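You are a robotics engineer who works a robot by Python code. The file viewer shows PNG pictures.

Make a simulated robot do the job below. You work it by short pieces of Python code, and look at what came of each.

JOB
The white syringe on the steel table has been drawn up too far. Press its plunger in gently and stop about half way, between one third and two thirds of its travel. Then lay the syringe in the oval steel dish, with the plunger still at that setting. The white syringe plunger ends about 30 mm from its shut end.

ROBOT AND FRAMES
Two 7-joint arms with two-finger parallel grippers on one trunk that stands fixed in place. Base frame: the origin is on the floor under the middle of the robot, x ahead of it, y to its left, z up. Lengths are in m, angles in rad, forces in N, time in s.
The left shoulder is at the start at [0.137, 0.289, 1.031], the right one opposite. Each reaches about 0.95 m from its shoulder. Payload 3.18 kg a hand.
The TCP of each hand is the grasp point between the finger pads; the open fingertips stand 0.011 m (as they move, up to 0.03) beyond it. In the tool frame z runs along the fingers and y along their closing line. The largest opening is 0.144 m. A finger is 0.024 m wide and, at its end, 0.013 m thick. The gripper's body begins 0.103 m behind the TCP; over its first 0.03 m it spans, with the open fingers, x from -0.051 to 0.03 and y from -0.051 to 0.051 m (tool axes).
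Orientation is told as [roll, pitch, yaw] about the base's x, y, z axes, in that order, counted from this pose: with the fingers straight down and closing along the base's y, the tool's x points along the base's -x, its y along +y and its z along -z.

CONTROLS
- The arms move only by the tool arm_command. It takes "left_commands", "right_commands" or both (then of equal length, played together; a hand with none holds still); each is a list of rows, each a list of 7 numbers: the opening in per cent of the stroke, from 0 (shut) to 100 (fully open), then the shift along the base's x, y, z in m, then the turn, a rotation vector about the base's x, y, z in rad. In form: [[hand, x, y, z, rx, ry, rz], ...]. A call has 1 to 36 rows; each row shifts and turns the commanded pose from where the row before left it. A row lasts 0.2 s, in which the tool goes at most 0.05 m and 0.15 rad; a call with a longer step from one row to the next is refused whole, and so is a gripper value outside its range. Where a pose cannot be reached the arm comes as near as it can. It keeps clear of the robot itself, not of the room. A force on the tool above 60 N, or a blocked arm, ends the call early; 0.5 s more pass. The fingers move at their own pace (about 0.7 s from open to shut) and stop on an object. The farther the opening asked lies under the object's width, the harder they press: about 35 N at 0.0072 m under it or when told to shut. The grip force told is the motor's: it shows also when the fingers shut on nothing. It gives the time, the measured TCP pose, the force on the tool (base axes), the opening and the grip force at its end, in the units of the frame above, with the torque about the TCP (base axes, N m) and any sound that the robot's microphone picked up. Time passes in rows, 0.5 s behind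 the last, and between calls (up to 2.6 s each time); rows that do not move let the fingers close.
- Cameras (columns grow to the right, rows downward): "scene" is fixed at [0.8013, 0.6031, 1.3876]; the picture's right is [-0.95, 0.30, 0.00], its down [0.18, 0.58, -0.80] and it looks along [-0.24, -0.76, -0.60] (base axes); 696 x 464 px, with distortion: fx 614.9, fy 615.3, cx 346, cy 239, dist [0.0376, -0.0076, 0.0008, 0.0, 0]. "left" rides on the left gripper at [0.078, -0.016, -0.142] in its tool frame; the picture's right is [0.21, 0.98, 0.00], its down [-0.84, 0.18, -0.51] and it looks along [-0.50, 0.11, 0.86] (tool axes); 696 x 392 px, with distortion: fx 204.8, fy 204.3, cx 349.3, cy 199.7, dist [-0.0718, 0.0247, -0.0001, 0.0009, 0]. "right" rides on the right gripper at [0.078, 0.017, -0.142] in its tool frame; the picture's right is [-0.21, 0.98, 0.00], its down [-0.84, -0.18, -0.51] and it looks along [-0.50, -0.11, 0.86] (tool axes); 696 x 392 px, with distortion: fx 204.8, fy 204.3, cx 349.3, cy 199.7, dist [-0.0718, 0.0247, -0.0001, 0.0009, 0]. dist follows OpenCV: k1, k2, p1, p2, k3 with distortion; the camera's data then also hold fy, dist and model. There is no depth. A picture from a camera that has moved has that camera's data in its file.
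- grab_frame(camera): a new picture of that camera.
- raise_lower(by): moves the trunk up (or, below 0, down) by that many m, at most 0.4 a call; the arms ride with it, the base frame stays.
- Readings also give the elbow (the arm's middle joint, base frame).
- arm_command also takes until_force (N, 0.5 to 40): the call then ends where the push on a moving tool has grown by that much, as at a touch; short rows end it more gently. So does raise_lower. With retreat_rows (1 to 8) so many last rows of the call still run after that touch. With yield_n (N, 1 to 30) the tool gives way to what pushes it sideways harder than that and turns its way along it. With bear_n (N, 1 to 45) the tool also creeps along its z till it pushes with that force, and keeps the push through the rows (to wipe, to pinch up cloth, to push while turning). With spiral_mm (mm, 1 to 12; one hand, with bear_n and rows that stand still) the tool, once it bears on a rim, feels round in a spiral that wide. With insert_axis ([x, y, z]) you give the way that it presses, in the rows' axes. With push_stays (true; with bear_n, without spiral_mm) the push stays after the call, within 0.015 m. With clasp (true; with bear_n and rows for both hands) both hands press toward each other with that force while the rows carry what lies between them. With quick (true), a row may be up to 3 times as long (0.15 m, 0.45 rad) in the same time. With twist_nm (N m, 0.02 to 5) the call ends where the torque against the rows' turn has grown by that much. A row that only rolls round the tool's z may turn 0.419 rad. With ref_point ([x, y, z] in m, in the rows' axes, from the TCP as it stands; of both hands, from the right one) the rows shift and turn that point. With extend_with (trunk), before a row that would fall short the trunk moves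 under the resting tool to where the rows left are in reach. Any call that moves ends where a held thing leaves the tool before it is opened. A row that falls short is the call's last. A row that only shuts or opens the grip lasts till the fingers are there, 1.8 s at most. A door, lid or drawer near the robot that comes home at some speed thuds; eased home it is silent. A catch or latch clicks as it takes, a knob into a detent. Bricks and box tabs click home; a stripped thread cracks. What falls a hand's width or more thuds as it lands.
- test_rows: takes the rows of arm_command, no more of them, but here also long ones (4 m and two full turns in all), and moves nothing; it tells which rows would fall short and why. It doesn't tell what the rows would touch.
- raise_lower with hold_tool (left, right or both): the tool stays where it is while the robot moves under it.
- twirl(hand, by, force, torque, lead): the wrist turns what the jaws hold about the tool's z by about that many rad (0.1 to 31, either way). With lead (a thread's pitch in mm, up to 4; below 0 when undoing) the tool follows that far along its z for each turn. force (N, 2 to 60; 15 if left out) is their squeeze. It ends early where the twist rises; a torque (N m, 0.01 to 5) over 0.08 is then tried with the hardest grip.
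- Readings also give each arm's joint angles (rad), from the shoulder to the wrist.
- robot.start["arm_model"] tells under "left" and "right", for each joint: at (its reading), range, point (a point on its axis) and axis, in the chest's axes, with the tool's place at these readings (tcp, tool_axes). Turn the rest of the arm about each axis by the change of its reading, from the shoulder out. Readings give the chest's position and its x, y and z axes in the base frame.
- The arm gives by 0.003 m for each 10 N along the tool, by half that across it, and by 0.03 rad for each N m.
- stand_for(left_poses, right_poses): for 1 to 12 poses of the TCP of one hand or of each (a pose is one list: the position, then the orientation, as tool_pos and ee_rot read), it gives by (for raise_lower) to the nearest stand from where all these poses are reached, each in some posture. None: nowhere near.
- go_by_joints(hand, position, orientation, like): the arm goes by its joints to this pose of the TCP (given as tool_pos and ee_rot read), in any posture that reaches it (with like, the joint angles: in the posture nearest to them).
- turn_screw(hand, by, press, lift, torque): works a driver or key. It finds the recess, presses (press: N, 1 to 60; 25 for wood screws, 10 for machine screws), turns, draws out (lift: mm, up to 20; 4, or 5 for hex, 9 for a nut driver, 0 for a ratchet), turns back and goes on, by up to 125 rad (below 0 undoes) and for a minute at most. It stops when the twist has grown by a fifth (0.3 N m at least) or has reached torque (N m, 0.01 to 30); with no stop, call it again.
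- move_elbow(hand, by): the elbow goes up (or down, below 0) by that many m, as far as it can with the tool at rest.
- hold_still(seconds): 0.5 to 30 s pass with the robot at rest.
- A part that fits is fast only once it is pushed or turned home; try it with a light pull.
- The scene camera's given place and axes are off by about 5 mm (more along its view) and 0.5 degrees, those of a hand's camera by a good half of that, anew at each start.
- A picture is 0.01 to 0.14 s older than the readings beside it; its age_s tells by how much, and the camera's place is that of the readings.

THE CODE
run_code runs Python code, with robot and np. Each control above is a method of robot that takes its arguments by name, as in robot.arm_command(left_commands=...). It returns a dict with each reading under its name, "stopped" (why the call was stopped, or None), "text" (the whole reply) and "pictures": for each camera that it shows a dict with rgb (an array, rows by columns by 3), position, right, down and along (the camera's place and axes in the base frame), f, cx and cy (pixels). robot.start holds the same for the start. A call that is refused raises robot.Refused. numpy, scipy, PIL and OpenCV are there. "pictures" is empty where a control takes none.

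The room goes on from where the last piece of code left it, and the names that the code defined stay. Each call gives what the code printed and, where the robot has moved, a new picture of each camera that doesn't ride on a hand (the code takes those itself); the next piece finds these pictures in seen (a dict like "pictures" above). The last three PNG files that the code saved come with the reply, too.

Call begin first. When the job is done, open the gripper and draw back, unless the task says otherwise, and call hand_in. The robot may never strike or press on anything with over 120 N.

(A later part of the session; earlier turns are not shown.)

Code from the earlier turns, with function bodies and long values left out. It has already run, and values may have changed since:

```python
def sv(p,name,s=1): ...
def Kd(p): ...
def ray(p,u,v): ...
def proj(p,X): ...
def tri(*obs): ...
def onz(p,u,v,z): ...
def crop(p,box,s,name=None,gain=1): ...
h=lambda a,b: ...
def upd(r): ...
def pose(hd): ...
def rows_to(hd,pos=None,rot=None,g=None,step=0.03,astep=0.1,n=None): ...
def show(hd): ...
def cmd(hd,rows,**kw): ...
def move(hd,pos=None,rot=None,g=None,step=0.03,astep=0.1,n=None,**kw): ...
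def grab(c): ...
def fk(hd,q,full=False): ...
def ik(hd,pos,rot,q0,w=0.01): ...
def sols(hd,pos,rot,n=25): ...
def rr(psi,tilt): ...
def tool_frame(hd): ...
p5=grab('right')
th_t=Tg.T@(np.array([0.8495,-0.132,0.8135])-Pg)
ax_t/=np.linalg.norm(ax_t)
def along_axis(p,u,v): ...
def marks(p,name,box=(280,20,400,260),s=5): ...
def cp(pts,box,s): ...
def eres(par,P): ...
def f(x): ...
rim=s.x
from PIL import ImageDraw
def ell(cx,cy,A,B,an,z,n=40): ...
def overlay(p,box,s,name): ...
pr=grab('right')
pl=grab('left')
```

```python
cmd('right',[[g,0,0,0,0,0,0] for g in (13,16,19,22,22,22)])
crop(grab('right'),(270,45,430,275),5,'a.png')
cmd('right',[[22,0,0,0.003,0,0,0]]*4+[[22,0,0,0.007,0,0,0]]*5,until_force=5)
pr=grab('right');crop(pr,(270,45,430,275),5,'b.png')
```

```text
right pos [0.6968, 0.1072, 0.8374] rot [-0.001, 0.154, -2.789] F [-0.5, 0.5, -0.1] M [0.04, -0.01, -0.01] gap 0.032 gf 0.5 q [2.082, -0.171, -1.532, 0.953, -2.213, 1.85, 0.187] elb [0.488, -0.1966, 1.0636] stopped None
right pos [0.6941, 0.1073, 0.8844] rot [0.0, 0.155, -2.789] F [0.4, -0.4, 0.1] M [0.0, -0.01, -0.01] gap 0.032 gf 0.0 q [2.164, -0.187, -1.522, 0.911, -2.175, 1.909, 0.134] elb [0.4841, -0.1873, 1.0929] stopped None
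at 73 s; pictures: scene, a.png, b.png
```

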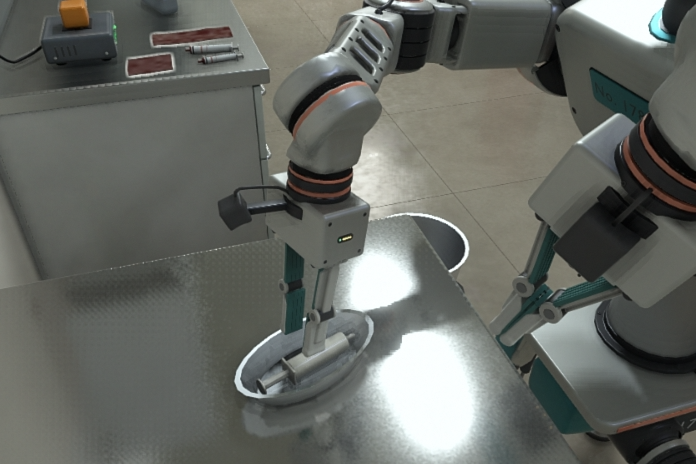

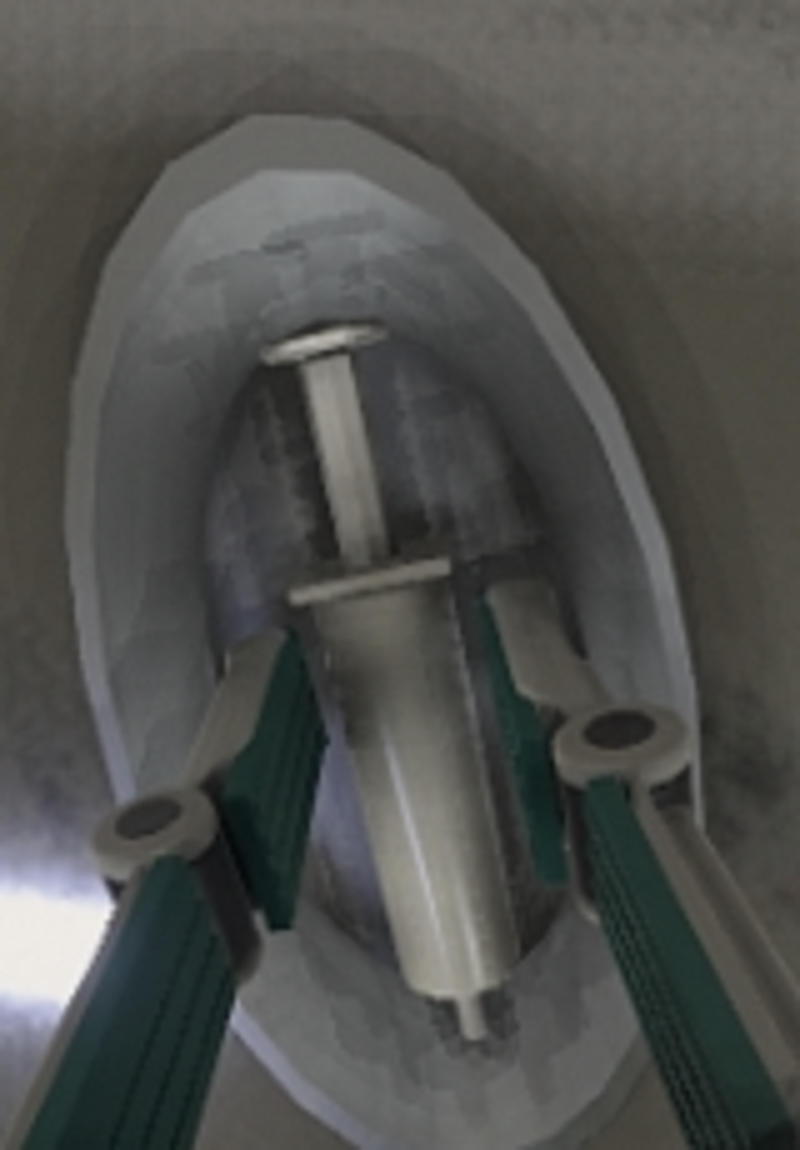

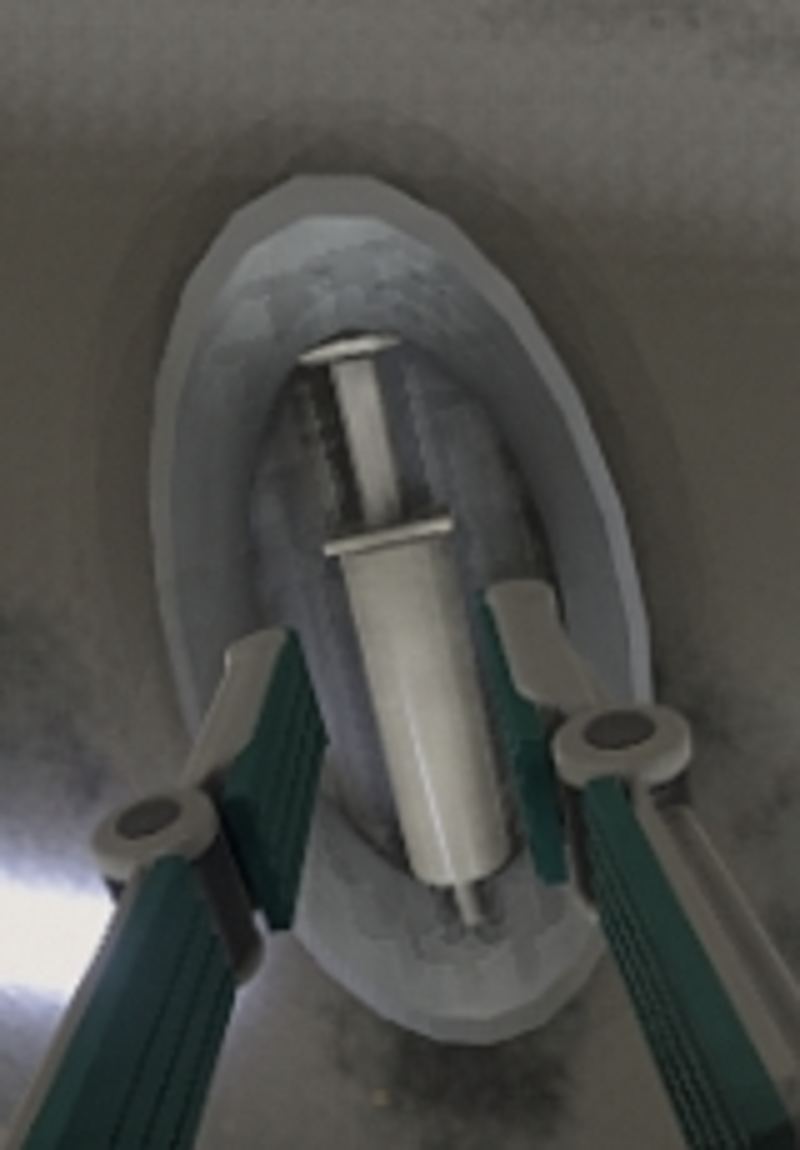

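```python
A_,B_=cp([(349,348),(389,536)],(270,45),5)
tp=onz(pr,*A_,0.8165);fl=onz(pr,*B_,0.831)
print('thumb-flange centres',np.linalg.norm((tp-fl)[:2]))
A_,B_=cp([(204,68),(287,492)],(290,60),5)
print('at start',np.linalg.norm((onz(p5,*A_,0.8135)-onz(p5,*B_,0.828))[:2]))
move('right',[0.68,0.10,0.95],n=4)
rws=rows_to('right',[0.58,-0.12,1.02],rr(0.2,0.1),g=100)
t=robot.test_rows(right_commands=rws)['text'];print(t)
cmd('right',rws)
cmd('left',[[100,0,0,0,0,0,0]]*2)
upd(robot.hold_still(seconds=3))
crop(grab('scene'),(220,290,390,420),7,'c.png')
```

```text
thumb-flange centres 0.03648689340098065
at start 0.06565214869540917
right pos [0.6819, 0.1002, 0.9502] rot [-0.001, 0.153, -2.788] F [-0.2, 0.1, -0.9] M [-0.02, 0.03, 0.0] gap 0.032 gf 0.1 q [2.285, -0.169, -1.51, 0.92, -2.122, 2.004, 0.087] elb [0.4771, -0.1938, 1.1322] stopped None
every row is in reach
right pos [0.5808, -0.1204, 1.02] rot [-0.003, 0.101, -2.939] F [-0.2, -0.5, -0.1] M [0.01, 0.02, 0.0] gap 0.144 gf 0.0 q [2.424, 0.478, -1.436, 1.702, -2.035, 2.231, 0.284] elb [0.4436, -0.4289, 1.1715] stopped None
left pos [0.5592, 0.2994, 1.0331] rot [-0.393, -0.003, 0.5] F [-0.9, 0.6, 0.5] M [-0.03, 0.02, -0.02] gap 0.1434 gf 0.0 q [2.429, 1.117, -1.403, 1.92, 2.672, -1.977, 2.072] elb [0.3059, 0.604, 1.1129] stopped None
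at 81 s; pictures: scene, c.png
```

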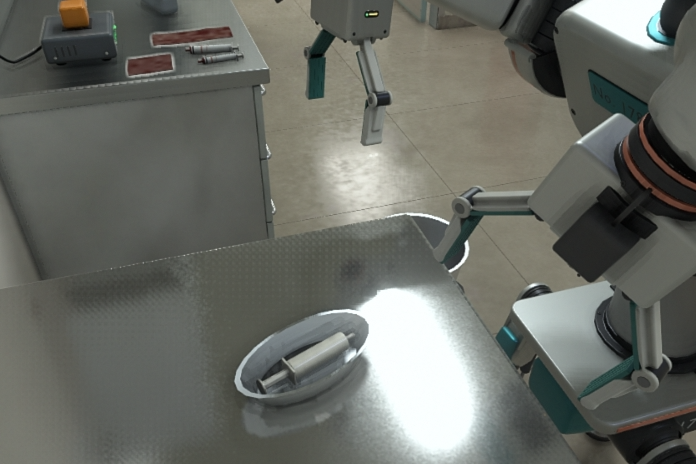

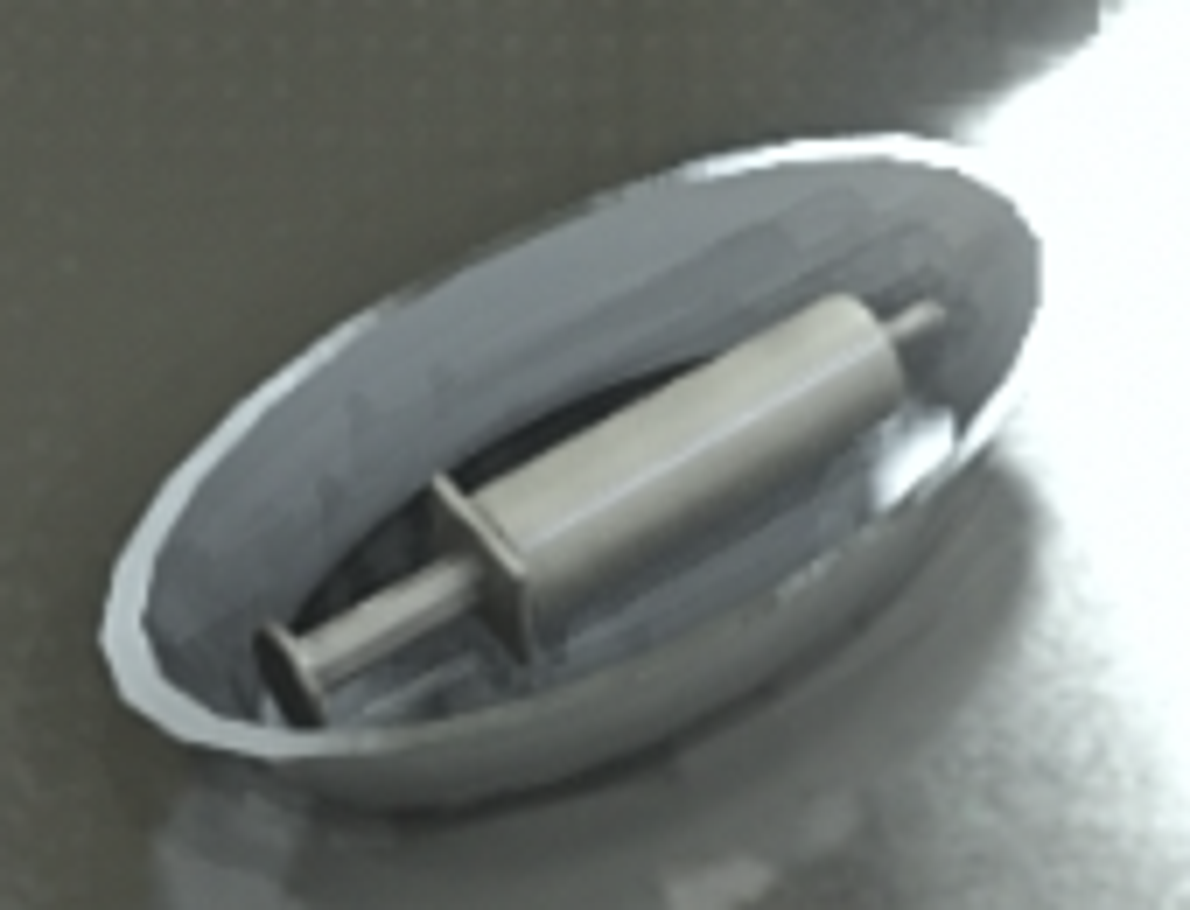

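Request:
hand_in()

```text
Handed in.
```

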